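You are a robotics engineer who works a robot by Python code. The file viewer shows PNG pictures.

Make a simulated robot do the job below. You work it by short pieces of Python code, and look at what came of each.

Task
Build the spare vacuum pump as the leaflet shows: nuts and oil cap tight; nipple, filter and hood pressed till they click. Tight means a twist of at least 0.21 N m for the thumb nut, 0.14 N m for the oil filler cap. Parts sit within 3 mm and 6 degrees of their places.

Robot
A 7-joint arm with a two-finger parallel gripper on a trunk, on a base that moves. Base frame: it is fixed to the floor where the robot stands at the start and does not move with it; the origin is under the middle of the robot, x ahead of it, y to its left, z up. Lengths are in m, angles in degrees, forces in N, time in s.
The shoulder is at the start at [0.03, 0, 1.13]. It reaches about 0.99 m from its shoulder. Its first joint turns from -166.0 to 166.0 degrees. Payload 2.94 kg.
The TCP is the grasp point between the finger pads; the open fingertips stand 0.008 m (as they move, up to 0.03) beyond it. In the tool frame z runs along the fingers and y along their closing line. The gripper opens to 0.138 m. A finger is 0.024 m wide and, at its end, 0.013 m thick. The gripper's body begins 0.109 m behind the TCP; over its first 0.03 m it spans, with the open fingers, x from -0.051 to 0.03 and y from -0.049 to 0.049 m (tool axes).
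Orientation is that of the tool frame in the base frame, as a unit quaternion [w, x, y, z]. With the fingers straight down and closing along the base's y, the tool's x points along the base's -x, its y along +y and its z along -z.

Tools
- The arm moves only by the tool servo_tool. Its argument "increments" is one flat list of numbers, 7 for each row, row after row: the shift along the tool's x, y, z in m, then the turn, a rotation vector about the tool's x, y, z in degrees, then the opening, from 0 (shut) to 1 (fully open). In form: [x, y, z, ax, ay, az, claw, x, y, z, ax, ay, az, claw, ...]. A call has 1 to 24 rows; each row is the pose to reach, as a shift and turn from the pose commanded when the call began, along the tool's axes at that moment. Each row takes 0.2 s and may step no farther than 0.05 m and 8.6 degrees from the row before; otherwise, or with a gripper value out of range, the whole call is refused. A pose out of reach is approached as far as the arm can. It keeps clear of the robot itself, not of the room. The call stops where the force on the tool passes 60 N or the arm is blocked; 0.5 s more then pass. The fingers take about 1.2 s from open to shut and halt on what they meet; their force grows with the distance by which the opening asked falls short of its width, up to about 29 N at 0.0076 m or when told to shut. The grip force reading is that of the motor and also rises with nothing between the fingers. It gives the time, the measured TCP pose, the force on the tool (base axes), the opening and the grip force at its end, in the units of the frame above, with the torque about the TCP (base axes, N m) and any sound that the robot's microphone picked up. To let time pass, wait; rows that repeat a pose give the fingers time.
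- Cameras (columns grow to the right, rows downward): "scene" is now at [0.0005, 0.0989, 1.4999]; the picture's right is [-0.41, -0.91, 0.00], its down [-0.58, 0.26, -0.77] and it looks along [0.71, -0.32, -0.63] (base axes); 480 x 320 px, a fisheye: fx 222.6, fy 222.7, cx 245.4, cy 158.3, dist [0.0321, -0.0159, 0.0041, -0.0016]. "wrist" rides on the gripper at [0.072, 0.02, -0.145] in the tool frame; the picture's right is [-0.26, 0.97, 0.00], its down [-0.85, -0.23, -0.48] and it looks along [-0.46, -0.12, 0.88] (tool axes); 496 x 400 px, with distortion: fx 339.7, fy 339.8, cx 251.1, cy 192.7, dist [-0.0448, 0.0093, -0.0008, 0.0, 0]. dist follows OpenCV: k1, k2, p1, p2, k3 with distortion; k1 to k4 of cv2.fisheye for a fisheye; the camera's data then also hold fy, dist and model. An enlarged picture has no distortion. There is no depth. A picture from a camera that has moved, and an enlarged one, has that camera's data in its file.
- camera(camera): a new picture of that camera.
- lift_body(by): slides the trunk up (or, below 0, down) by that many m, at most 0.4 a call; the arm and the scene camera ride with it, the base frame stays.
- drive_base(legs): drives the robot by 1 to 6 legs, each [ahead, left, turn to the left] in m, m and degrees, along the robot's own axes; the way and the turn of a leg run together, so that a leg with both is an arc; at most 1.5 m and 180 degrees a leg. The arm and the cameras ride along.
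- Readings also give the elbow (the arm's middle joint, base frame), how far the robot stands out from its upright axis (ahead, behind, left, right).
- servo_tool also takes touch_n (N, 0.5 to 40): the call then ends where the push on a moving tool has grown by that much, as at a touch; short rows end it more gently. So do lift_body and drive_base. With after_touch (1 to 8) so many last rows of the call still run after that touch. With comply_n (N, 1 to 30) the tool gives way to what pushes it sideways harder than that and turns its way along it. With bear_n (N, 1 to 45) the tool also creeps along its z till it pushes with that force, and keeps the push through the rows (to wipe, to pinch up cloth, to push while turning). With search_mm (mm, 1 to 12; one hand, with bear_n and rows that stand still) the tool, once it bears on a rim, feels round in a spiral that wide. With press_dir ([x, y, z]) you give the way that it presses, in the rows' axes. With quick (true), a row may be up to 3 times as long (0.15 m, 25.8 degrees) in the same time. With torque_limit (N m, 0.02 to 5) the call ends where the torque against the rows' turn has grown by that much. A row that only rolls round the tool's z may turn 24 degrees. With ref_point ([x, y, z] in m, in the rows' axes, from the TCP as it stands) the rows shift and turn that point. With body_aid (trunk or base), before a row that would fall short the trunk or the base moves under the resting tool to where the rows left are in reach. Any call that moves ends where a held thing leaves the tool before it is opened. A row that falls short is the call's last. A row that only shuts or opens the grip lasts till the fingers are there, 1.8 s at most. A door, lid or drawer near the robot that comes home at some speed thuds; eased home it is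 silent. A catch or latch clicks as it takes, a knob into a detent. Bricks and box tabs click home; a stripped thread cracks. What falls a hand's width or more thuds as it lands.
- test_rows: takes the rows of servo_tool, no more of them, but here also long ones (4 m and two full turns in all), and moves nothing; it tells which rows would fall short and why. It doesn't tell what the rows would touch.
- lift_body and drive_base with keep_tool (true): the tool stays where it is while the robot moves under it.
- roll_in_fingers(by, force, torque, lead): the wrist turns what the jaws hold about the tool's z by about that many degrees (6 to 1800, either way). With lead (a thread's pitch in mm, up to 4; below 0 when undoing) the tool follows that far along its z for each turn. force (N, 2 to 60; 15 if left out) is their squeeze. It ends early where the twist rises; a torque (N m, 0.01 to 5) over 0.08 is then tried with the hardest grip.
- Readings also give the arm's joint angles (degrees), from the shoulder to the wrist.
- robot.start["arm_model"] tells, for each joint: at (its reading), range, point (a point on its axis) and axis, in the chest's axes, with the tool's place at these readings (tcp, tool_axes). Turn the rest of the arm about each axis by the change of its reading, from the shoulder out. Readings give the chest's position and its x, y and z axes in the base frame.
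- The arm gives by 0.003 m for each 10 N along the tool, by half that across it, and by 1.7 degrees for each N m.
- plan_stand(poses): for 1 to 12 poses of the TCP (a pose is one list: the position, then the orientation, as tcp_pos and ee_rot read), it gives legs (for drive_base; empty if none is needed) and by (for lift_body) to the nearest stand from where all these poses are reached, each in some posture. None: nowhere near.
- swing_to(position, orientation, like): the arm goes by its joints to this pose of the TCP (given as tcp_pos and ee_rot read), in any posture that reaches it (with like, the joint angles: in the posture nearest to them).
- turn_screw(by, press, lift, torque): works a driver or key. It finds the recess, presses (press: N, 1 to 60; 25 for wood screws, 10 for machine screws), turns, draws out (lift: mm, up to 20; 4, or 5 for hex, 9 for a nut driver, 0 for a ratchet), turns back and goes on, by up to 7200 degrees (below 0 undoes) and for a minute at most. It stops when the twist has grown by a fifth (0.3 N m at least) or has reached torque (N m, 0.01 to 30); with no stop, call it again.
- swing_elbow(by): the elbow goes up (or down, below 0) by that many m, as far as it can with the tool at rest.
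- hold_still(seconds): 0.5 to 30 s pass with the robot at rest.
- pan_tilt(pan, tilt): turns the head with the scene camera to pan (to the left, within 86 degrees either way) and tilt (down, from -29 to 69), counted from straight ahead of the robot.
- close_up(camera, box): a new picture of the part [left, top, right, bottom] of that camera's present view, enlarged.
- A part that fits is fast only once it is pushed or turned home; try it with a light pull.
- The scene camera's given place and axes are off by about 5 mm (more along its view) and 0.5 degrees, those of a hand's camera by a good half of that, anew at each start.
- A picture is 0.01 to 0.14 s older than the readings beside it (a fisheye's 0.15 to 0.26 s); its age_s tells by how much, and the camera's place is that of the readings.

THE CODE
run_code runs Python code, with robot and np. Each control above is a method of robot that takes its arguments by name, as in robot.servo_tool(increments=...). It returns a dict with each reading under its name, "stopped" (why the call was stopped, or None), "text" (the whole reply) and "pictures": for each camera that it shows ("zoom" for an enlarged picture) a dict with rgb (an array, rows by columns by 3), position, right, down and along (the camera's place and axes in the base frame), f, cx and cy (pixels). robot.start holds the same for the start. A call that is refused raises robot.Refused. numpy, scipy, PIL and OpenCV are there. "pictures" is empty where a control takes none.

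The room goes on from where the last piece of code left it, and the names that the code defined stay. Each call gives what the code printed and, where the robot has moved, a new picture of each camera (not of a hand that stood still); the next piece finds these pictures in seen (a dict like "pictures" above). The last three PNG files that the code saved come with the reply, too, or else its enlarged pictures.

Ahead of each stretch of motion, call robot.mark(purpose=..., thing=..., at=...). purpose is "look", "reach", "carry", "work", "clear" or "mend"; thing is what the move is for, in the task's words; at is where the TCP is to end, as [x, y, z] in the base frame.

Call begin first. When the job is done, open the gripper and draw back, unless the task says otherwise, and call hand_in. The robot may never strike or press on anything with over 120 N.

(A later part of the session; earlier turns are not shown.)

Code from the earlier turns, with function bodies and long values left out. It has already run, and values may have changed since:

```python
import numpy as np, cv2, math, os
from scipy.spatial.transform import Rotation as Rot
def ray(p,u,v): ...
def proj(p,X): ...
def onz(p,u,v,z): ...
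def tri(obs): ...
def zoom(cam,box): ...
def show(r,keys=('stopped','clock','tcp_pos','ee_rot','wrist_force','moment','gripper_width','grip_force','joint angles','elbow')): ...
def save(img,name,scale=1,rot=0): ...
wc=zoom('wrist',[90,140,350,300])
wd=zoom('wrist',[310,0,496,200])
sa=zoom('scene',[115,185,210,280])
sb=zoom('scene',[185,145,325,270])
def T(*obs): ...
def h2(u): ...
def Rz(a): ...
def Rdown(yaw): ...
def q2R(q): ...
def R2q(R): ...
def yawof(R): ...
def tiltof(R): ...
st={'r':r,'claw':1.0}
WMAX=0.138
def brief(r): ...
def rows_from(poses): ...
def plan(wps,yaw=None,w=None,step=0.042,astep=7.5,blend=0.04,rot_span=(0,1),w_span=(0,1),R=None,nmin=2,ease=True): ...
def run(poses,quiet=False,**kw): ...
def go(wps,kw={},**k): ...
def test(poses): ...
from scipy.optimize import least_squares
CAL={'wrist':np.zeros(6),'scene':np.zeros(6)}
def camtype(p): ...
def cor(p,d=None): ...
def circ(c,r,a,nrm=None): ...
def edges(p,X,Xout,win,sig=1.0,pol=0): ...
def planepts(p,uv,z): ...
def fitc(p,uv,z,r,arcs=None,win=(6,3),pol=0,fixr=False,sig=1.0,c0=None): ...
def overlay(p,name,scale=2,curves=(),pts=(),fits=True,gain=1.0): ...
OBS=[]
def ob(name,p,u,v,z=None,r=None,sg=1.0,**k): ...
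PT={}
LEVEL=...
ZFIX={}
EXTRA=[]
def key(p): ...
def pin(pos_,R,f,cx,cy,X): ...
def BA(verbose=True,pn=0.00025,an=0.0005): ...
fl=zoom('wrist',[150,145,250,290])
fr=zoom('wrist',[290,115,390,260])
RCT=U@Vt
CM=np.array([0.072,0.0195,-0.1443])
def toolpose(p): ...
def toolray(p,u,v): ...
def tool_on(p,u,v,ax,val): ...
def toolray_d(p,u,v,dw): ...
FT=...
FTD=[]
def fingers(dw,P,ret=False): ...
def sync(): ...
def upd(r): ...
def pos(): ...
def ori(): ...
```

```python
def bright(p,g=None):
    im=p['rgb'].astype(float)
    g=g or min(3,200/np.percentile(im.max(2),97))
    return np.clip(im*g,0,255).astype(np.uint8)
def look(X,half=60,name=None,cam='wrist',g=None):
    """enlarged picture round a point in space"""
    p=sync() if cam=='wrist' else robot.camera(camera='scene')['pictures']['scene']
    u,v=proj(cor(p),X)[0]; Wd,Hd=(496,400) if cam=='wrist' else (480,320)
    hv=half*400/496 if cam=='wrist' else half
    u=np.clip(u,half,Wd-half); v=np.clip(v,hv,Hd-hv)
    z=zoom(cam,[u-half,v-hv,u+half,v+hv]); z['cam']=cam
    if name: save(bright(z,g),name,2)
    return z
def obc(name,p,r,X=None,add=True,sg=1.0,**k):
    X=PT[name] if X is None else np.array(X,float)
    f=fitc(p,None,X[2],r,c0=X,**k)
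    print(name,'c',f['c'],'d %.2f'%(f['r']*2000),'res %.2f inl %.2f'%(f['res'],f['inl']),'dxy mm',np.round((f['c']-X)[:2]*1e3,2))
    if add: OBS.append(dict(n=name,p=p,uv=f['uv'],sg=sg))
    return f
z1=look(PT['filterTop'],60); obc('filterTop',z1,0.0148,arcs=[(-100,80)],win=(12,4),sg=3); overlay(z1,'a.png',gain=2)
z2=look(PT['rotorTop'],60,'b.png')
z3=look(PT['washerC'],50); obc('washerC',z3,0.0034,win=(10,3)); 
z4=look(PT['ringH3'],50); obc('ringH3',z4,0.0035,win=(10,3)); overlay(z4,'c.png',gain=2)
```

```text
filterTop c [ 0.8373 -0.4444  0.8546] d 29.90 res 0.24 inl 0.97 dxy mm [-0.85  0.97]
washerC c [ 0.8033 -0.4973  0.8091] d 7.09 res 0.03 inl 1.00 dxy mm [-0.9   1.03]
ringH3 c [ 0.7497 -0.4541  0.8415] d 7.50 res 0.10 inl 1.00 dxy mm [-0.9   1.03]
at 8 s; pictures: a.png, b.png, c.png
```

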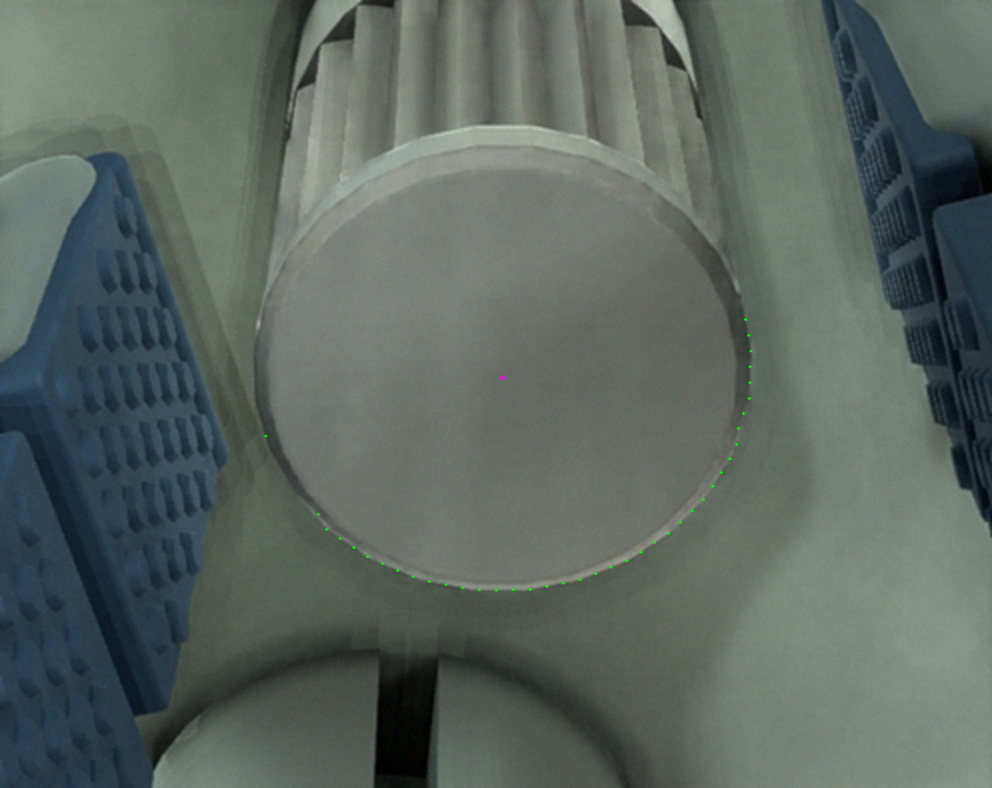

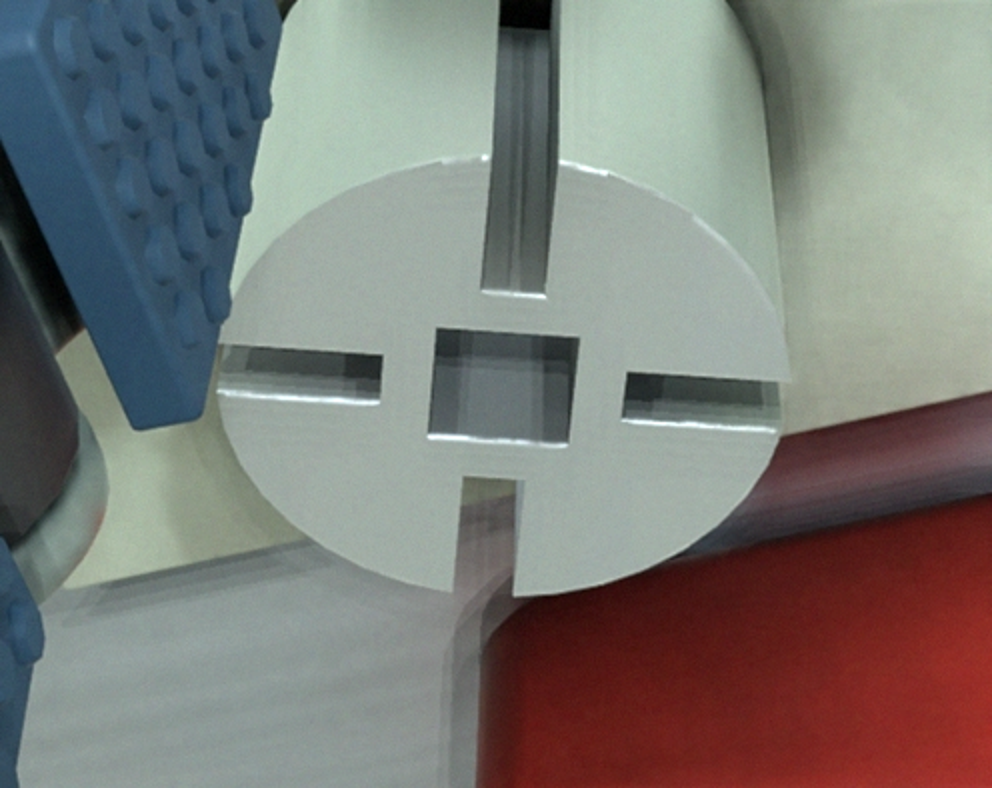

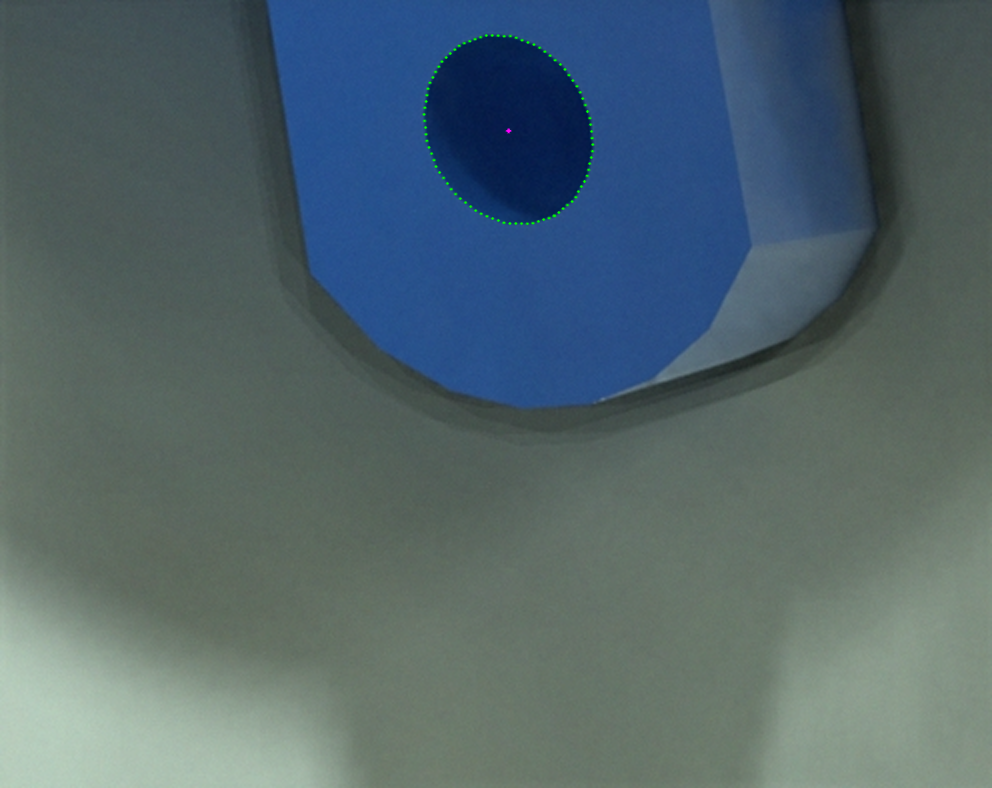

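```python
A=st['r']['pictures']['wrist'];B=sync()
print(A['position'],B['position'],A['along'],B['along'],A['right'],B['right'],A['age_s'])
def shift(A,B,box):
    l,t,r_,b=box
    a=cv2.cvtColor(A['rgb'],cv2.COLOR_RGB2GRAY).astype(np.float32)[t:b,l:r_];b_=cv2.cvtColor(B['rgb'],cv2.COLOR_RGB2GRAY).astype(np.float32)[t:b,l:r_]
    M=np.eye(2,3,dtype=np.float32)
    cc,M=cv2.findTransformECC(a,b_,M,cv2.MOTION_TRANSLATION,(3,100,1e-6),None,3)
    return M[:,2]
print(shift(A,B,(120,105,185,165)), proj(cor(B),PT['washerC'])-proj(cor(A),PT['washerC']))
print(shift(A,B,(400,160,480,250)), proj(cor(B),[0.9,-0.37,0.84])-proj(cor(A),[0.9,-0.37,0.84]))
print(st['r']['text'])
```

```text
Traceback (most recent call last):
  File "code21", line 2, in <module>
    A=st['r']['pictures']['wrist'];B=sync()
      ~~~~~~~~~~~~~~~~~~~^^^^^^^^^
KeyError: 'wrist'
at 8 s; pictures: none, as the robot has not moved
```

```python
print(st['r']['text'])
q=np.array([[437,328],[579,338],[568,446],[428,438]],float)
def quadc(p,q,z):
    Q=planepts(p,[(h2(u),h2(v)) for u,v in q],z); return Q,proj(cor(p),Q.mean(0))[0]
Q,uv=quadc(z2,q,0.839); print(Q,np.linalg.norm(Q-np.roll(Q,1,0),axis=1))
OBS.append(dict(n='rotorTop',p=z2,uv=uv,sg=1.5))
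z5=look(PT['coverH1'],40,'a.png'); z6=look(PT['coverH2'],40,'b.png'); z7=look([0.90,-0.371,0.85],60,'c.png')
BA(pn=0.0005,verbose=['washerC','filterTop','rotorTop','ringH3','coverH1','hoodTop','matFL','oilport','inport'])
```

```text
clock: 7.7
tcp_pos: [0.8369, -0.4424, 0.8617]
ee_rot: [0.001, 0.088, 0.996, 0.0]
wrist_force: [0.1, -0.2, -0.7]
moment: [0.0, 0.0, 0.0]
gripper_width: 0.0469
grip_force: 0.1
joint angles: [12.9, 56.0, -28.9, 75.7, 29.1, 55.6, -47.4]
elbow: [0.6593, -0.1938, 1.3051]
joints allow a turn about the tool's z of: [240.0, -170.0]
trunk travel left (down, up): [-0.35, 0.104]
robot x, y, heading: [0.3437, -0.0514, -10.1]
stands out: [0.604, 0.283, 0.283, 0.353]
chest position: [0.3468, -0.0514, 1.1301]
chest axes: [[0.9845, -0.1752, 0.0], [0.1752, 0.9845, 0.0001], [0.0, -0.0001, 1.0]]
head pan, tilt: [-24.2, 39.3]
[[ 0.8933 -0.486   0.839 ]
 [ 0.899  -0.4763  0.839 ]
 [ 0.9089 -0.4819  0.839 ]
 [ 0.9033 -0.4917  0.839 ]] [0.0115 0.0112 0.0113 0.0113]
wrist [-4.2696 -0.4171  0.8132] [ 0.2054  0.2242 -0.1262] sd [0.4  0.53 0.81] [0.12 0.1  0.14]
scene [ 4.8268  2.7674 -4.2139] [-0.4933  0.4625 -0.2217] rms 0.5073500800465651
view noise max mm/deg 0.49857860063696624 0.010674020330115414
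washerC    [ 0.8034 -0.4975  0.8095] sd [0.6 0.8 1.8] res [0.4 0.4 0.1]
filterTop  [ 0.8374 -0.4447  0.8549] sd [0.7 0.6 1.6] res [0.1 0.2 0.1]
rotorTop   [ 0.8993 -0.4833  0.8413] sd [1.  0.7 1.6] res [0.4 1.2 0.3]
coverH1    [ 0.8588 -0.3925  0.8307] sd [0.7 0.5 1.4] res [0.4 0.3 1.5]
hoodTop    [ 0.8168 -0.3198  0.8702] sd [0.6 0.5 1.3] res [0.3 0.2 0.6]
ringH3     [ 0.75   -0.4544  0.842 ] sd [0.6 0.6 1.5] res [0.3 0.1 0.1]
matFL      [ 0.6584 -0.0208  0.804 ] sd [1.2 1.  2.5] res [1.9 0.9]
oilport    [0.731  0.0273 0.9514] sd [1.1 1.  2.3] res [0.1 0.1]
inport     [0.7904 0.0174 0.9606] sd [1.5 1.  2.5] res [0.8 0.6]
at 8 s; pictures: a.png, b.png, c.png
```

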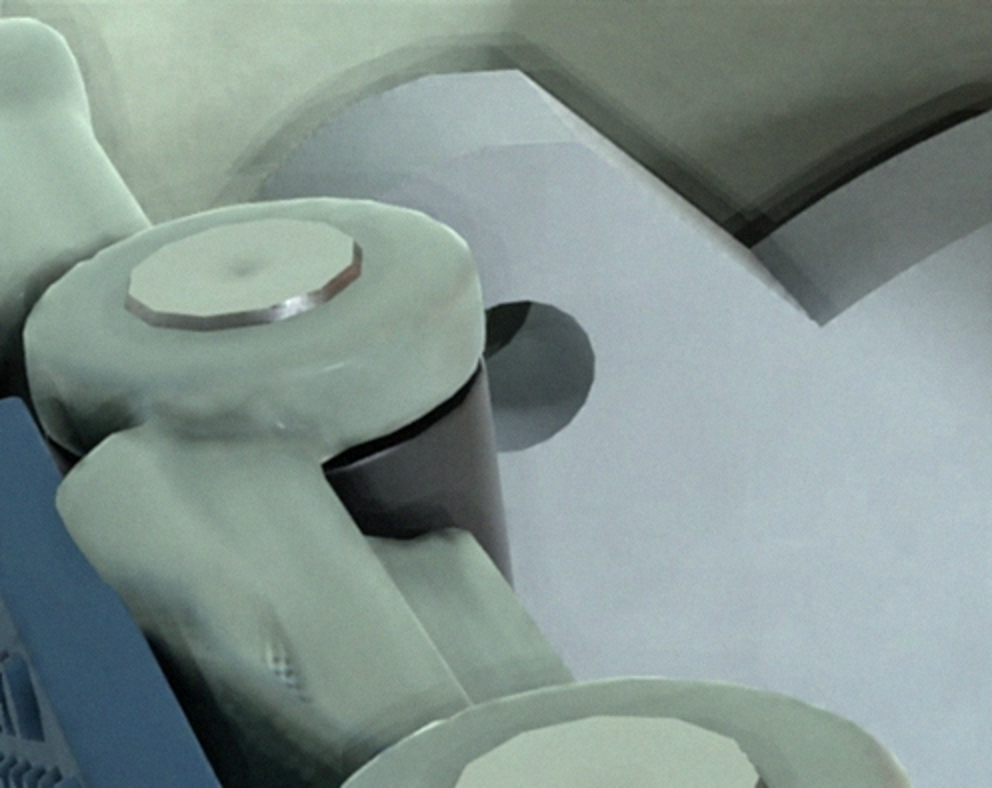

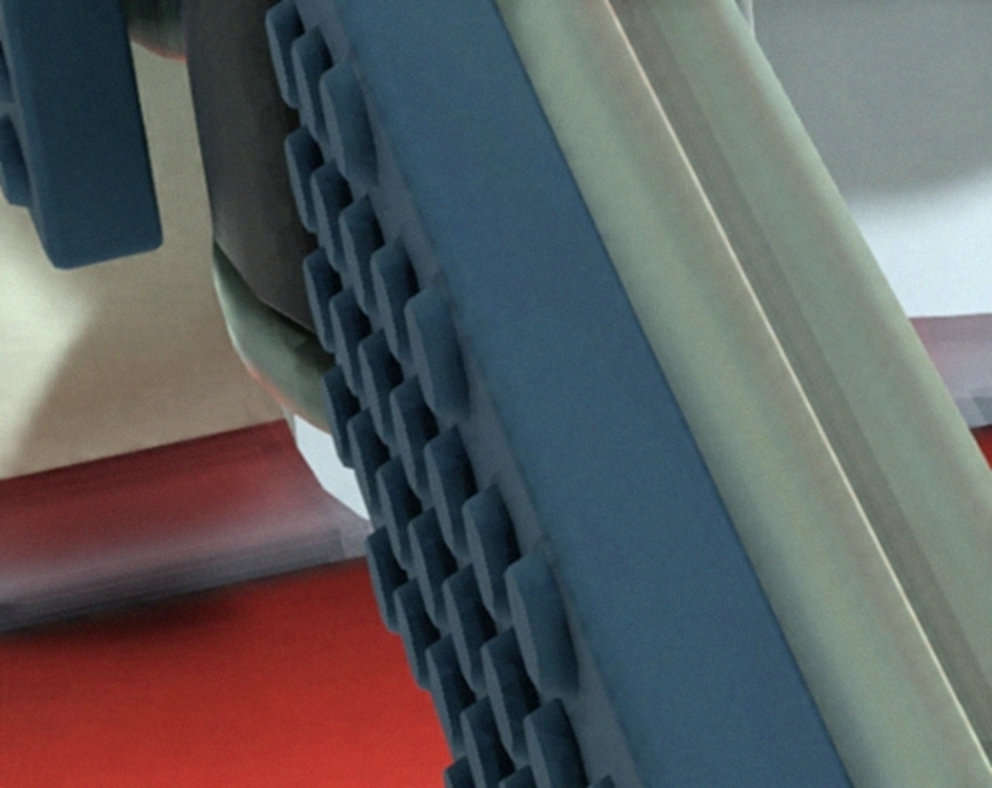

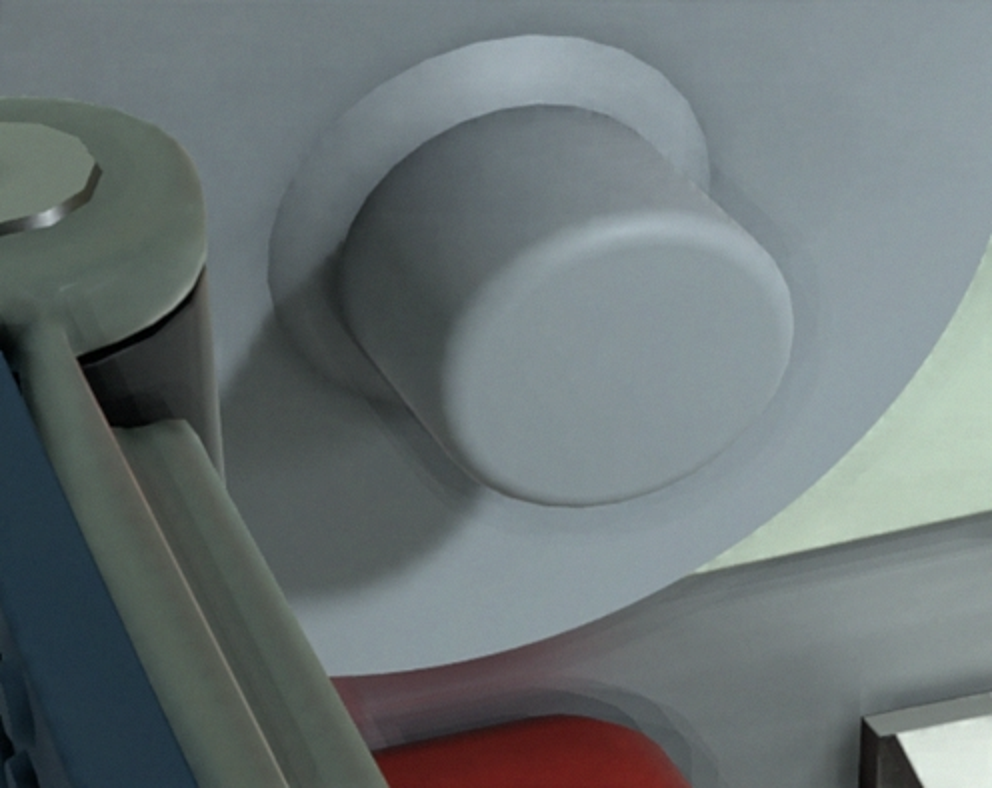

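```python
for z in (0.955,0.96,0.965): print(onz(cor(sa),h2(608),h2(150),z))
def grip(w=0.0,d=(0,0,0),**kw):
    return run([(pos()+np.array(d),ori(),w/WMAX)],**kw)
sync()
r=run([(pos()+[0,-0.0008,0],ori(),0.040/WMAX),(pos()+[0,-0.0008,0],ori(),0.0)])
```

```text
[0.853  0.0066 0.955 ]
[0.8485 0.0069 0.96  ]
[0.8439 0.0073 0.965 ]
t 9.0 stop: None | pos [0.8358, -0.444, 0.8632] yaw -10.1 tilt [ 0.11 -0.01] | F [0.3, -0.7, -0.4] M [-0.02, 0.0, -0.05] | w 0.0291 g 28.9 | q [13.0, 56.0, -28.9, 75.5, 29.0, 55.7, -47.4] el [0.6593, -0.1938, 1.3051]
   >> joints allow a turn about the tool's z of: [240.0, -170.0]
at 9 s; pictures: scene, wrist
```

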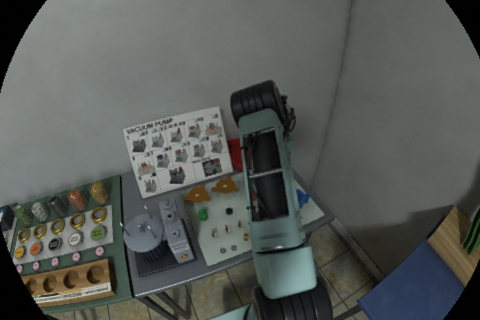

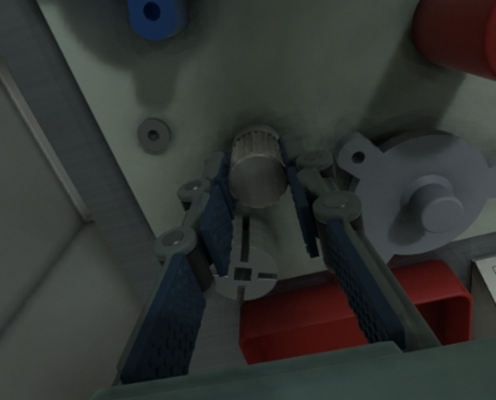

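```python
# filtered pose: prediction from the commanded rows, blended with the noisy readings
st['pose']=(np.array([0.8370,-0.4441,0.8623]),ori()); st['var']=0.0004**2
def upd(r,pred=None):
    st['r']=r; m=np.array(r['tcp_pos'],float); Rm=q2R(r['ee_rot']); F=np.linalg.norm(r['wrist_force'])
    if pred is None or r['stopped'] or np.linalg.norm(pred[0]-m)>0.004:
        st['pose']=(m,Rm); st['var']=0.0007**2
    else:
        v=st['var']+(0.0001+0.0015*np.linalg.norm(pred[0]-st['pose'][0]))**2; K=v/(v+0.0007**2)
        Rp=pred[1]@Rot.from_rotvec(0.4*Rot.from_matrix(pred[1].T@Rm).as_rotvec()).as_matrix()
        st['pose']=(pred[0]+K*(m-pred[0]),Rp); st['var']=(1-K)*v
    return r
def run(poses,quiet=False,**kw):
    while poses:
        part,poses=poses[:24],poses[24:]
        r=robot.servo_tool(increments=rows_from(part),**kw); st['claw']=part[-1][2]
        upd(r,None if ('bear_n' in kw or 'comply_n' in kw) else (np.array(part[-1][0]),part[-1][1]))
        if not quiet: brief(r)
        if r['stopped']: break
    return r
def sync():
    p=robot.camera(camera='wrist')['pictures']['wrist']; p['cam']='wrist'; st['W']=p; return p
def intool(p,X):
    t,R=toolpose(p); return R.T@(np.array(X)-t)
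def fromtool(p,x):
    t,R=toolpose(p); return t+R@np.array(x)
z1=look(PT['filterTop']-[0,0,0.012],70); f1=obc('filterTop',z1,0.0148,arcs=[(-70,50)],win=(12,4),add=False,fixr=True)
f2=obc('filterBot',z1,0.015,X=PT['filterTop']-[0,0,0.0505],arcs=[(110,230)],win=(12,4),add=False,fixr=True)
overlay(z1,'a.png',gain=2); print(intool(z1,f1['c']),intool(z1,f2['c']),toolpose(z1)[0])
z3=look(PT['washerC'],50); obc('washerC',z3,0.0034,win=(10,3)); 
z4=look(PT['ringH3'],50); obc('ringH3',z4,0.0035,win=(10,3))
z5=look(PT['coverH1'],40); obc('coverH1',z5,0.0036,win=(10,3))
robot.mark(purpose='carry',thing='filter',at=[0.848,0.007,1.045])
r=go([[0.837,-0.444,0.98],[0.848,-0.10,1.05],[0.848,0.007,1.045]],yaw=-10,blend=[0.05,0.06])
```

```text
filterTop c [ 0.8383 -0.4454  0.8549] d 29.60 res 0.35 inl 0.70 dxy mm [ 0.93 -0.68]
filterBot c [ 0.8379 -0.4452  0.8044] d 30.00 res 0.24 inl 0.83 dxy mm [ 0.53 -0.5 ]
[-0.0015 -0.0004  0.0099] [-0.001  -0.0002  0.0604] [ 0.8369 -0.4447  0.8649]
washerC c [ 0.8031 -0.4988  0.8095] d 7.18 res 0.05 inl 1.00 dxy mm [-0.32 -1.28]
ringH3 c [ 0.7488 -0.4553  0.842 ] d 7.61 res 0.09 inl 1.00 dxy mm [-1.16 -0.9 ]
coverH1 c [ 0.8592 -0.3923  0.8307] d 7.59 res 0.03 inl 1.00 dxy mm [0.41 0.22]
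t 12.6 stop: None | pos [0.8489, 0.0092, 1.0447] yaw -10.1 tilt [-0.23  0.02] | F [1.0, 0.4, 0.5] M [-0.05, 0.01, -0.02] | w 0.0291 g 28.7 | q [-43.7, 23.0, -32.9, 98.6, 13.9, 62.6, 6.4] el [0.5209, 0.0218, 1.4511]
   >> joints allow a turn about the tool's z of: [200.0, -190.0]
at 13 s; pictures: scene, wrist, a.png
```

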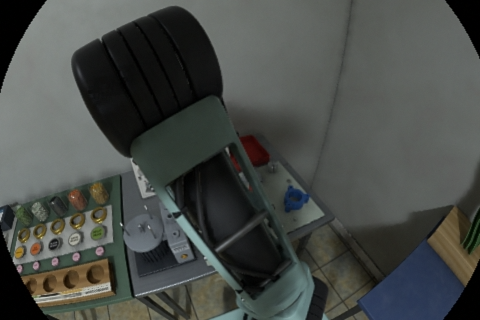

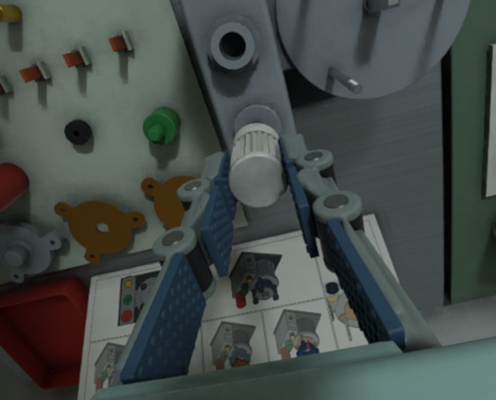

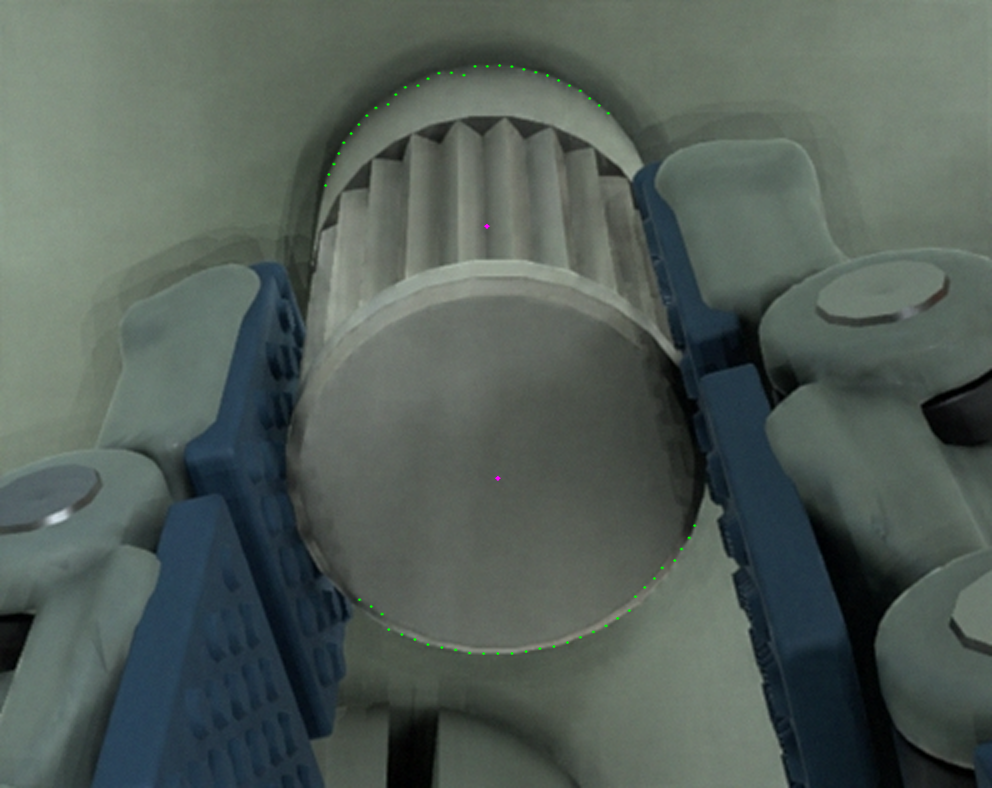

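```python
v4a=zoom('wrist',[185,0,315,105]);save(bright(v4a),'a.png',2)
v4b=zoom('wrist',[195,85,320,186]);save(bright(v4b),'b.png',2)
v4c=zoom('wrist',[270,0,480,120]);save(bright(v4c),'c.png',2)
v4d=zoom('wrist',[0,0,200,290])
print(toolpose(v4a)[0],pos())
```

```text
[0.8486 0.008  1.0458] [0.8486 0.0084 1.0448]
at 13 s; pictures: a.png, b.png, c.png
```

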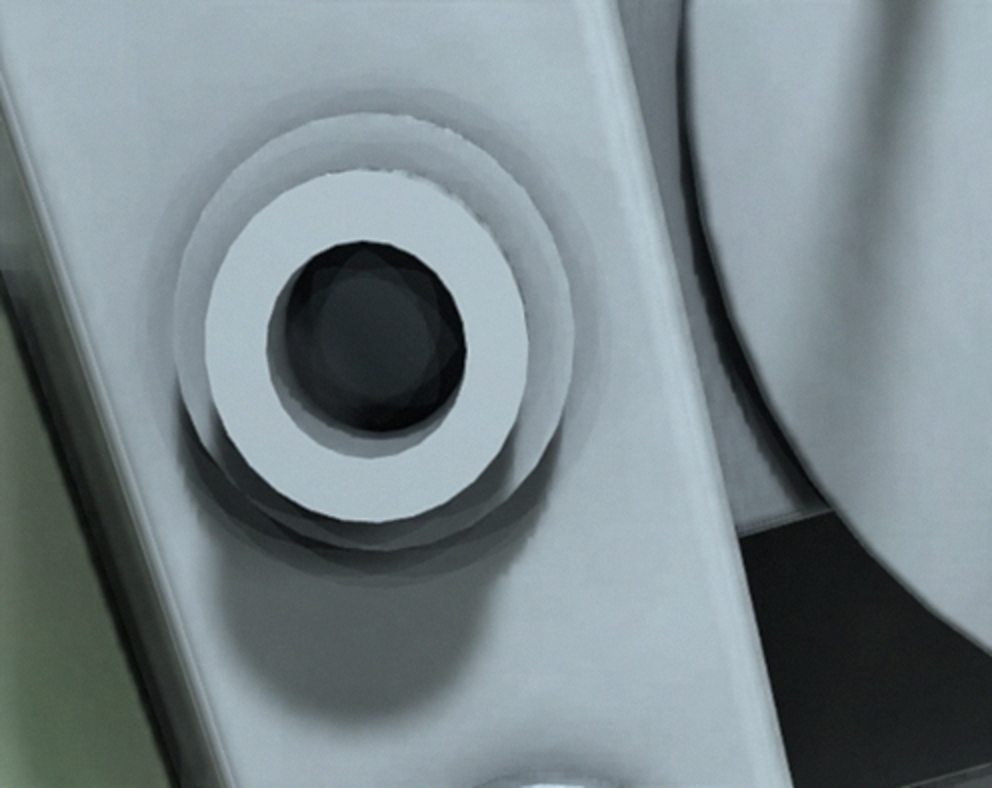

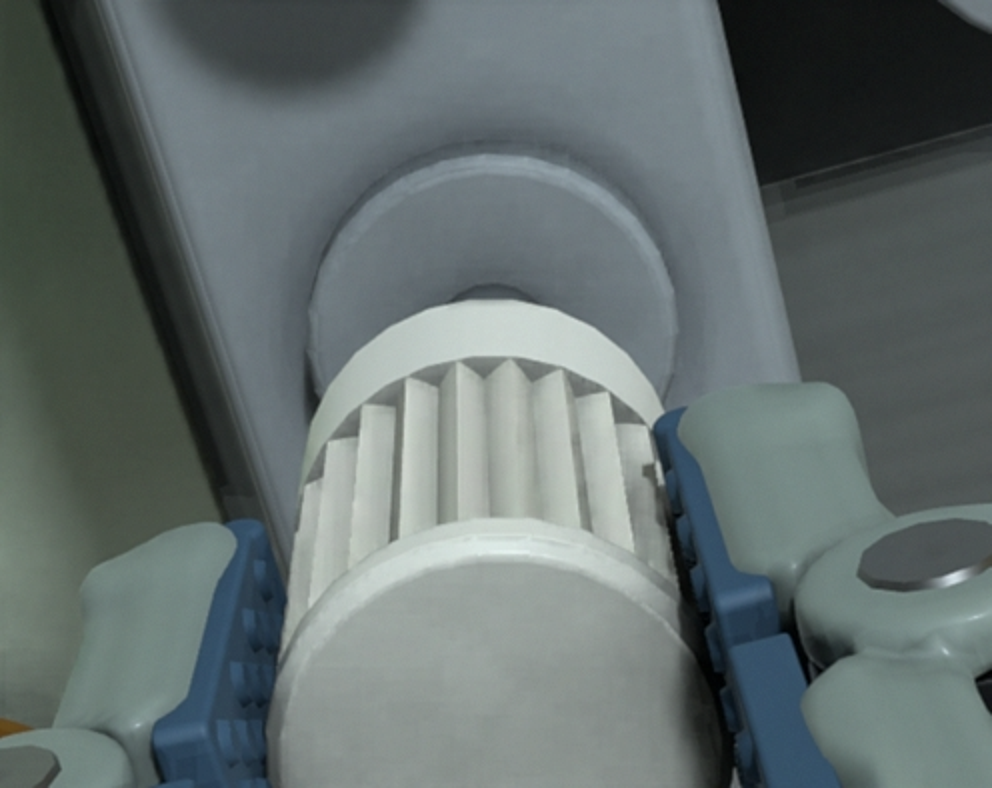

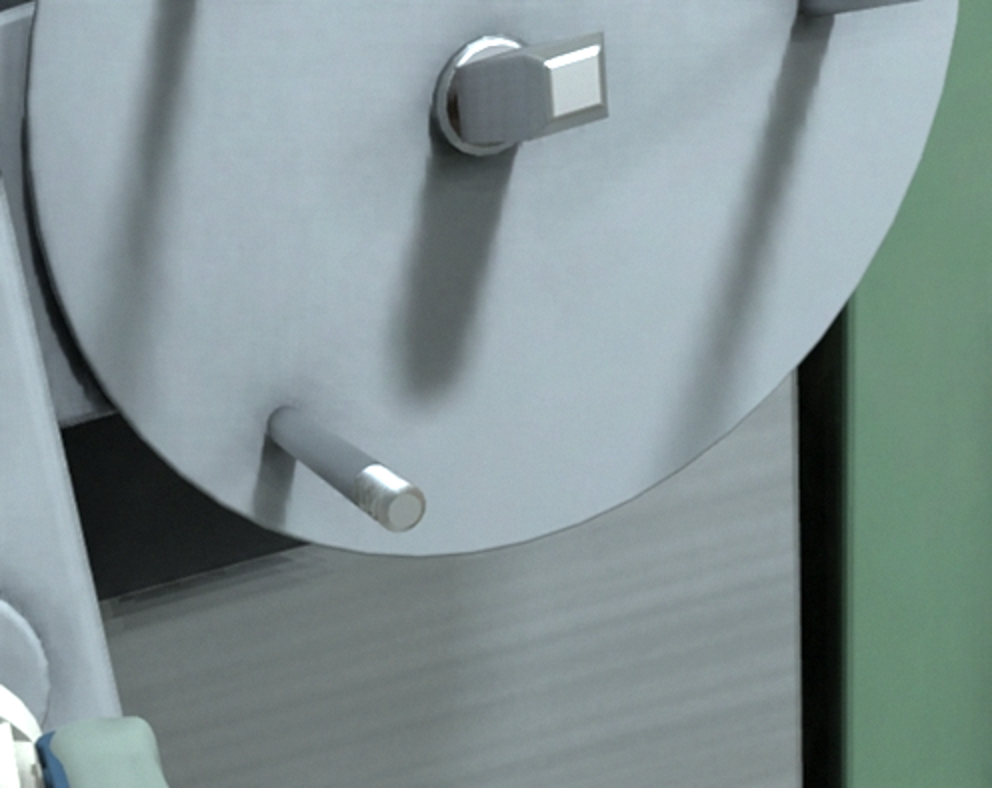

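```python
def drop(name,p=None):
    OBS[:]=[o for o in OBS if not(o['n']==name and (p is None or o['p'] is p))]
drop('inport')
obc('inport',v4a,0.0085,win=(12,3)); obc('inport',v4a,0.0138,win=(12,3),add=False)
obc('inport',wd,0.0085,win=(4,2),arcs=[(95,290)],fixr=True); obc('inport',sa,0.0085,win=(4,2))
drop('oilport'); obc('oilport',wd,0.005,win=(4,2)); obc('oilport',sa,0.005,win=(4,2))
ob('stud2top',v4c,405,511); ob('stud2top',sa,418,188,sg=1.5)
ob('stud2bot',v4c,285,427,sg=2); ob('shaftTop',v4c,576,85)
ob('collar',v4b,494,318,0.946,0.019,arcs=[(90,250)],win=(8,3),pol=-1); ob('collar',sa,611,169,0.946,0.0185,win=(3,2),sg=2); ob('collar',wd,520,635,0.946,0.019,arcs=[(190,350)],win=(6,3),sg=3)
ob('spigotTop',sa,608,150)
obc('nutA',v4d,0.003,win=(4,2));obc('pAC',v4d,0.008,add=False,win=(4,2));
overlay(sa,'a.png');overlay(v4b,'b.png',gain=1.3);overlay(v4d,'c.png',gain=1.5)
LEVEL.append(['stud1top','stud2top','stud3top'])
BA(pn=0.001)
```

```text
inport c [0.7916 0.018  0.9606] d 16.84 res 0.04 inl 1.00 dxy mm [1.13 0.57]
inport c [0.7916 0.018  0.9606] d 27.29 res 0.13 inl 0.97 dxy mm [1.13 0.58]
inport c [0.7918 0.0167 0.9606] d 17.00 res 0.04 inl 1.00 dxy mm [ 1.33 -0.66]
inport c [0.7916 0.0175 0.9606] d 16.74 res 0.00 inl 1.00 dxy mm [1.13 0.15]
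oilport c [0.7309 0.0273 0.9514] d 10.24 res 0.01 inl 1.00 dxy mm [-0.05 -0.02]
oilport c [0.7314 0.0279 0.9514] d 10.41 res 0.00 inl 1.00 dxy mm [0.44 0.54]
collar c [0.8661 0.0142 0.946 ] d 68.80 res 0.00 inl 1.00 shift [122.5 138.5]
collar c [0.8508 0.0077 0.946 ] d 34.98 res 0.02 inl 1.00 shift [ 1.1 -0.2]
collar c [0.8504 0.0071 0.946 ] d 35.04 res 0.14 inl 1.00 shift [0.4 2.5]
nutA c [ 0.8039 -0.1933  0.823 ] d 6.35 res 0.05 inl 1.00 dxy mm [0.16 1.2 ]
pAC c [ 0.9388 -0.1252  0.8248] d 12.78 res 0.56 inl 0.82 dxy mm [-1.08  0.09]
wrist [-4.0362 -0.49    0.8226] [ 0.1834  0.1573 -0.1479] sd [0.46 0.57 0.81] [0.14 0.12 0.12]
scene [ 5.1168  2.6995 -4.6786] [-0.4811  0.4523 -0.2372] rms 1.3577964887617366
view noise max mm/deg 1.9239456597442297 0.01168014207526833
washerC    [ 0.8032 -0.4977  0.81  ] sd [0.8 1.  1.8] res [0.2 0.3 0.5 0.6]
filterTop  [ 0.8372 -0.4447  0.8555] sd [0.9 0.7 1.7] res [0.1 0.1 0.1]
rotorTop   [ 0.8991 -0.4834  0.8419] sd [1.1 0.9 1.7] res [0.4 1.3 0.4]
coverH1    [ 0.8585 -0.3925  0.8312] sd [0.8 0.6 1.4] res [0.7 0.2 1.5 0.1]
coverH2    [ 0.9335 -0.4044  0.8313] sd [1.  0.7 1.4] res [0.3 0.2 0.9]
coverH3    [ 0.9092 -0.3156  0.8312] sd [0.9 0.7 1.4] res [0.1 0.3 0.3]
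hoodTop    [ 0.8166 -0.3198  0.8707] sd [0.7 0.6 1.3] res [0.3 0.3 0.5]
pBH1       [ 0.8775 -0.2748  0.8252] sd [0.8 0.7 1.3] res [0.3 0.8 0.2]
pBH2       [ 0.9525 -0.2867  0.8253] sd [1.  0.7 1.3] res [0.5 0.4 1.6]
pBC        [ 0.9202 -0.2452  0.8253] sd [0.9 0.7 1.3] res [0.  0.1 0.2]
ringH3     [ 0.7497 -0.4545  0.8425] sd [0.7 0.8 1.6] res [0.  0.2 0.5 0.5]
matFL      [ 0.6582 -0.0209  0.8042] sd [1.1 0.9 2.3] res [2.  0.9]
matFR      [ 0.5828 -0.4943  0.8043] sd [0.9 1.9 2.3] res [0.8 0.4]
matBL      [ 1.0093 -0.0768  0.8043] sd [2.3 1.  2.3] res [0.6 0.4]
washerA    [ 0.679 -0.092  0.81 ] sd [1.  0.8 1.8] res [0.1 0.1]
washerB    [ 0.6678 -0.1284  0.81  ] sd [0.9 0.8 1.8] res [0.3 0.2]
brassTop   [ 0.6745 -0.1807  0.838 ] sd [0.9 0.9 2.9] res [0.2 0.1]
nutA       [ 0.8041 -0.1947  0.8225] sd [1.  0.8 2. ] res [0.4 0.6 0.3]
nutB       [ 0.7607 -0.3063  0.8225] sd [1. 1. 2.] res [0.2 0.1]
nutC       [ 0.6694 -0.2907  0.8225] sd [0.8 1.1 2. ] res [0.2 0.1]
capTop     [ 0.712  -0.3119  0.8312] sd [1.1 1.7 3.5] res [0.1 0. ]
nippleTop  [ 0.8358 -0.102   0.8608] sd [1.9 0.8 3.5] res [0.2 0.1]
pAC        [ 0.9396 -0.1253  0.8253] sd [1.3 0.9 1.3] res [0.1 0. ]
ringH1     [ 0.6872 -0.3865  0.8425] sd [0.8 1.1 1.6] res [0.5 0.2]
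ringH2     [ 0.677  -0.4778  0.8425] sd [0.9 1.3 1.6] res [0.3 0.1]
stud1top   [0.7649 0.0866 0.9944] sd [1.1 1.1 1.7] res [0.5 0.3]
stud1bot   [0.7665 0.0874 0.9238] sd [1.1 1.  1.8] res [0.5 0.4]
stud2bot   [0.841  0.0742 0.9239] sd [1.1 1.  1.8] res [1.5 1.5 1.6]
stud3bot   [0.8182 0.1636 0.9238] sd [1.3 1.3 1.8] res [1.3 0.8]
shaftTop   [0.8083 0.1152 0.9615] sd [1.  1.1 1.7] res [0.6 1.1 0.2]
inport     [0.7919 0.0171 0.9601] sd [0.9 0.8 1.5] res [0.2 0.9 0.9]
oilport    [0.7312 0.0276 0.9511] sd [1.  0.9 1.8] res [0.6 0.8]
stud2top   [0.84   0.0739 0.9943] sd [1.1 1.  1.7] res [0.3 1.5]
collar     [0.8758 0.0109 0.9197] sd [1.4 0.9 2.7] res [0.2 6.6 9. ]
at 13 s; pictures: a.png, b.png, c.png
```

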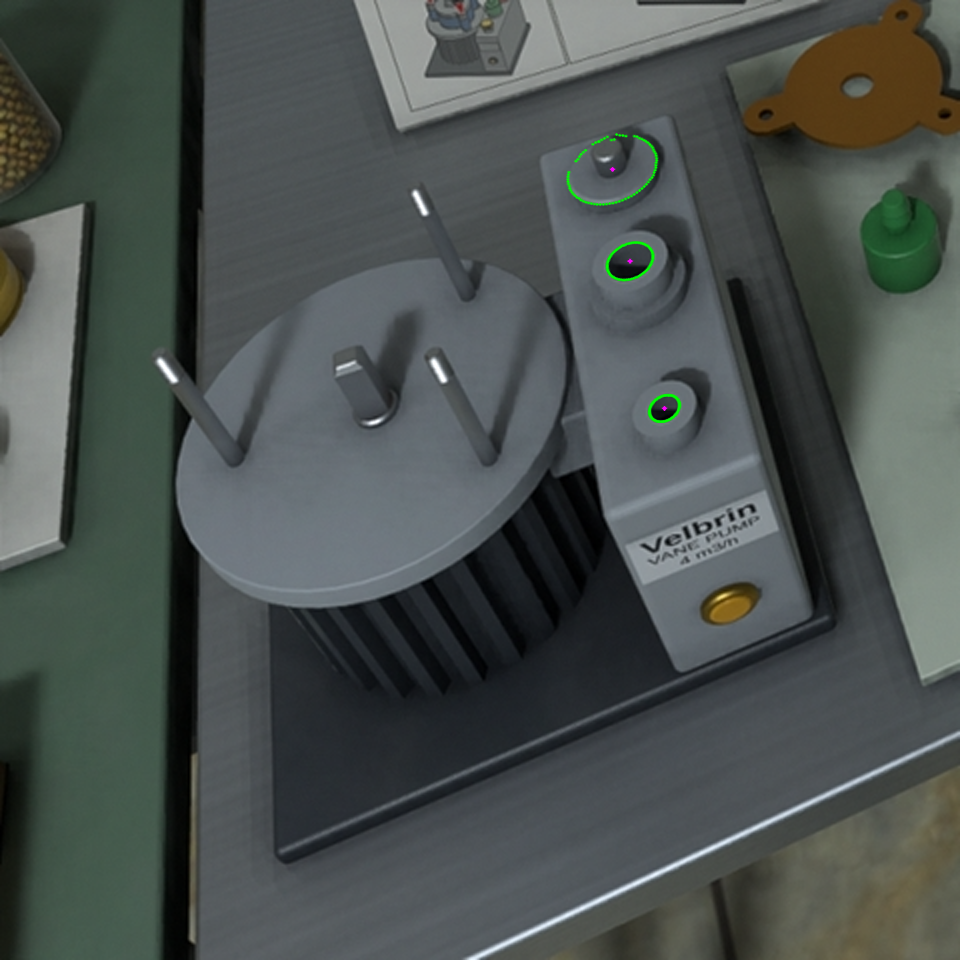

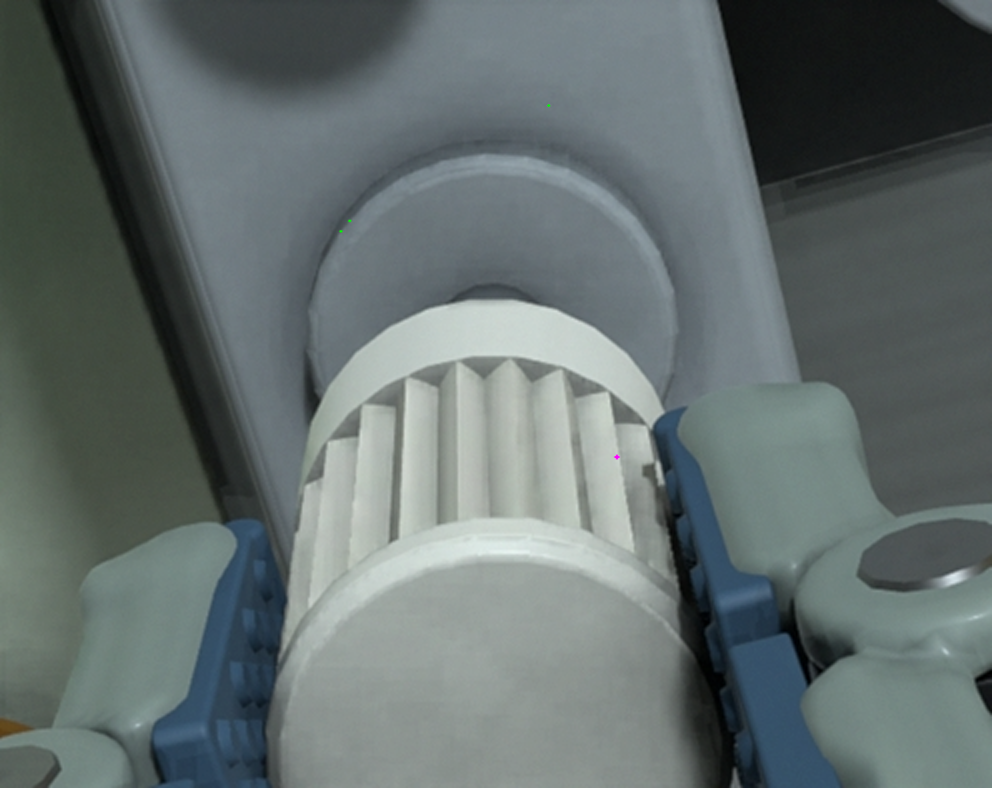

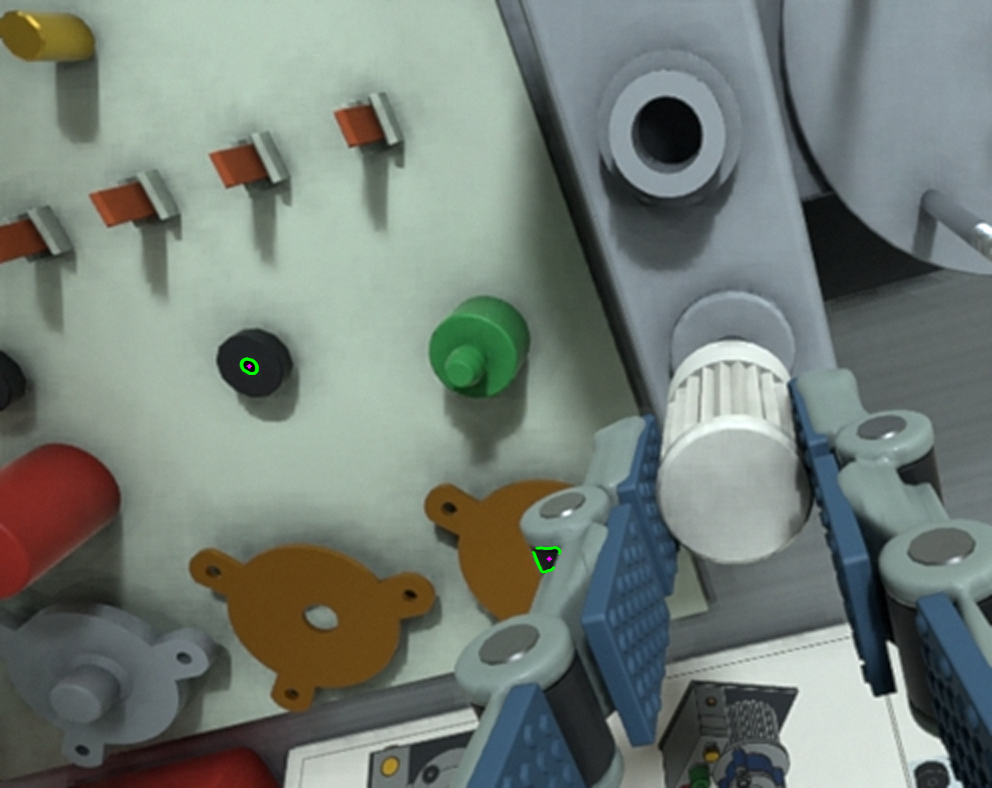

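```python
VIEW={}
def cor(p,d=None):
    if p.get('cor'): return p
    if d is None: d=CAL[camtype(p)]+VIEW.get(key(p),0)
    R=np.array([p['right'],p['down'],p['along']]).T
    U,_,Vt=np.linalg.svd(R);R=U@Vt
    q=dict(p); q['position']=np.array(p['position'])+R@d[:3]
    R2=R@Rot.from_rotvec(d[3:6]).as_matrix()
    q['right'],q['down'],q['along']=R2.T; q['cor']=True
    return q
def toolpose(p):
    q=cor(p,VIEW.get(key(p),np.zeros(6)))
    R=np.array([q['right'],q['down'],q['along']]).T@RCT.T
    return np.array(q['position'])-R@CM,R
def BA(verbose=True,pn=0.001,an=0.0008):
    from collections import Counter
    from scipy.sparse import lil_matrix
    cnt=Counter(o['n'] for o in OBS); names=[n for n in cnt if len({key(o['p']) for o in OBS if o['n']==n})>1]
    O=[o for o in OBS if o['n'] in names]; views=sorted({key(o['p']) for o in O if camtype(o['p'])=='wrist'})
    X0=[PT[n] if n in PT else tri([(cor(o['p']),*o['uv']) for o in O if o['n']==n])[0] for n in names]
    pi=np.array([names.index(o['n']) for o in O]); vi=np.array([views.index(key(o['p'])) if camtype(o['p'])=='wrist' else -1 for o in O])
    Rn=np.array([np.array([q['right'],q['down'],q['along']]).T for q in (cor(o['p'],np.zeros(6)) for o in O)]); Pn=np.array([o['p']['position'] for o in O])
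    xy=[];wt=[]
    for o,R in zip(O,Rn):
        d=R.T@ray(cor(o['p'],np.zeros(6)),*o['uv'])[1]; xy.append(d[:2]/d[2]); wt.append(min(o['p']['f'],1500)/(0.5*o['sg']))
    xy=np.array(xy);wt=np.array(wt); nv=len(views)
    LV=[[names.index(n) for n in g if n in names] for g in LEVEL]
    def f(x):
        dw,ds=x[:6],x[6:12]; V=np.vstack([x[12:12+6*nv].reshape(-1,6),np.zeros(6)]); X=x[12+6*nv:].reshape(-1,3)
        D=np.where((vi>=0)[:,None],dw+V[vi],ds)
        c=np.einsum('nij,ni->nj',Rn,X[pi]-Pn)-D[:,:3]
        c=Rot.from_rotvec(-D[:,3:]).apply(c)
        res=[((c[:,:2]/c[:,2:]-xy)*wt[:,None]).ravel(),dw[:3]/0.003,dw[3:]/0.005,ds[:3]/np.array([.005,.005,.008]),ds[3:]/0.009,(V[:-1,:3]/pn).ravel(),(V[:-1,3:]/an).ravel()]
        for g in LV:
            z=X[g,2]
            if len(z)>1: res.append((z-z.mean())/0.0002)
        for n,z in ZFIX.items():
            if n in names: res.append([(X[names.index(n),2]-z)/0.0003])
        PP={n:X[i] for i,n in enumerate(names)}
        for e in EXTRA: res.append(e(dw,PP))
        return np.concatenate(res)
    x0=np.r_[CAL['wrist'],CAL['scene'],np.ravel([VIEW.get(v,np.zeros(6)) for v in views]),np.ravel(X0)]
    s=least_squares(f,x0,loss='soft_l1',f_scale=2.0,x_scale=1e-3,max_nfev=25)
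    CAL['wrist'],CAL['scene']=s.x[:6].copy(),s.x[6:12].copy()
    X=s.x[12+6*nv:].reshape(-1,3); V=s.x[12:12+6*nv].reshape(-1,6)
    for v,x in zip(views,V): VIEW[v]=x.copy()
    C=np.linalg.pinv(s.jac.T@s.jac); sd=np.sqrt(np.diag(C))
    for n,x in zip(names,X): PT[n]=x.copy()
    rr=np.linalg.norm(s.fun[:2*len(O)].reshape(-1,2),axis=1)
    print('wrist',np.round(CAL['wrist'][:3]*1e3,2),np.round(np.degrees(CAL['wrist'][3:]),2),'sd',np.round(sd[:3]*1e3,2),np.round(np.degrees(sd[3:6]),2),'rms %.2f'%np.sqrt((rr**2).mean()),'view noise rms mm %.2f deg %.3f'%(V[:,:3].std()*1e3,np.degrees(V[:,3:].std())))
    for i,n in enumerate(names):
        if verbose is True or (verbose and n in verbose) or rr[pi==i].max()>4: print('%-10s'%n,X[i],'sd',np.round(sd[12+6*nv+3*i:][:3]*1e3,1),'res',np.round(rr[pi==i],1))
drop('collar',v4b); v4b['_fits']=[]; PT.pop('collar')
ob('collar',v4b,494,333,0.946,0.0175,arcs=[(85,255)],win=(3,2),sg=2)
ob('pBH1',v4d,213,571);ob('pBH2',v4d,292,694);ob('pBC',v4d,321,616);ob('coverH3',v4d,184,658);ob('coverH2',v4d,82,750);ob('brassTop',v4d,21,35,sg=1.5);ob('nippleTop',v4d,461,372,sg=1.5)
ob('pBH3',v4d,411,595);ob('pBH3',wc,684,379);ob('pBH3',sb,217,328);ob('pAH1',v4d,449,508);ob('pAH1',wc,742,291);ob('pAH1',sb,179,388)
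ob('pAH2',wc,779,426);ob('pAH2',sb,144,306);ob('pAH3',wc,940,318);ob('pAH3',sb,35,387)
LEVEL[6]+=['pBH3','pAH1','pAH2','pAH3']
BA(verbose=['collar','inport','oilport','stud2top','shaftTop','brassTop','nippleTop','matFL'])
def heldc(p,zt,r,arcs,xy=(0,0),**k):
    """circle on a held part, zt beyond the TCP; gives its middle in the tool frame"""
    X=fromtool(p,[xy[0],xy[1],zt]); f=fitc(p,None,X[2],r,c0=X,arcs=arcs,**k); x=intool(p,f['c'])
    print('held: tool xyz mm',np.round(x*1e3,2),'d %.2f'%(f['r']*2000),'res %.2f inl %.2f'%(f['res'],f['inl'])); return f,x
print('z1 view tool',toolpose(z1)[0],'now',toolpose(v4b)[0])
ztb=toolpose(z1)[0][2]-PT['matFL'][2]
f,x=heldc(v4b,ztb,0.015,[(110,230)],win=(8,3),fixr=True)
print('filter bottom',f['c'],'collar',PT['collar'],'spigot top',onz(cor(sa),h2(608),h2(150),0.957),onz(cor(sa),h2(608),h2(150),0.959))
overlay(v4b,'b.png',gain=1.3)
```

```text
collar c [0.8504 0.0081 0.946 ] d 34.99 res 0.26 inl 0.98 shift [-1.4  5.9]
wrist [-3.86 -0.52  0.84] [ 0.18  0.1  -0.15] sd [0.42 0.56 0.81] [0.14 0.11 0.12] rms 0.70 view noise rms mm 0.69 deg 0.013
matFL      [ 0.6583 -0.021   0.8042] sd [1.1 0.9 2.2] res [2.1 1. ]
brassTop   [ 0.6747 -0.181   0.8369] sd [0.8 0.8 1.6] res [0.5 0.2 0.2]
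nippleTop  [ 0.8387 -0.1023  0.855 ] sd [1.1 0.8 2. ] res [1.8 0.8 0.6]
shaftTop   [0.8083 0.1151 0.9615] sd [1.  1.1 1.6] res [0.8 1.  0.2]
inport     [0.7918 0.017  0.9602] sd [0.9 0.8 1.4] res [0.1 0.7 0.9]
oilport    [0.7311 0.0275 0.9513] sd [1.  0.9 1.7] res [0.5 0.7]
stud2top   [0.84   0.0738 0.9944] sd [1.  0.9 1.6] res [0.3 1.7]
collar     [0.8507 0.0072 0.946 ] sd [1.  0.8 2. ] res [0.5 0.2 0.1]
z1 view tool [ 0.8375 -0.4446  0.8629] now [0.8488 0.0072 1.0463]
held: tool xyz mm [-0.39 -0.11 58.7 ] d 30.00 res 0.22 inl 1.00
filter bottom [0.8491 0.0069 0.9876] collar [0.8507 0.0072 0.946 ] spigot top [0.8512 0.0066 0.957 ] [0.8494 0.0067 0.959 ]
at 13 s; pictures: b.png
```

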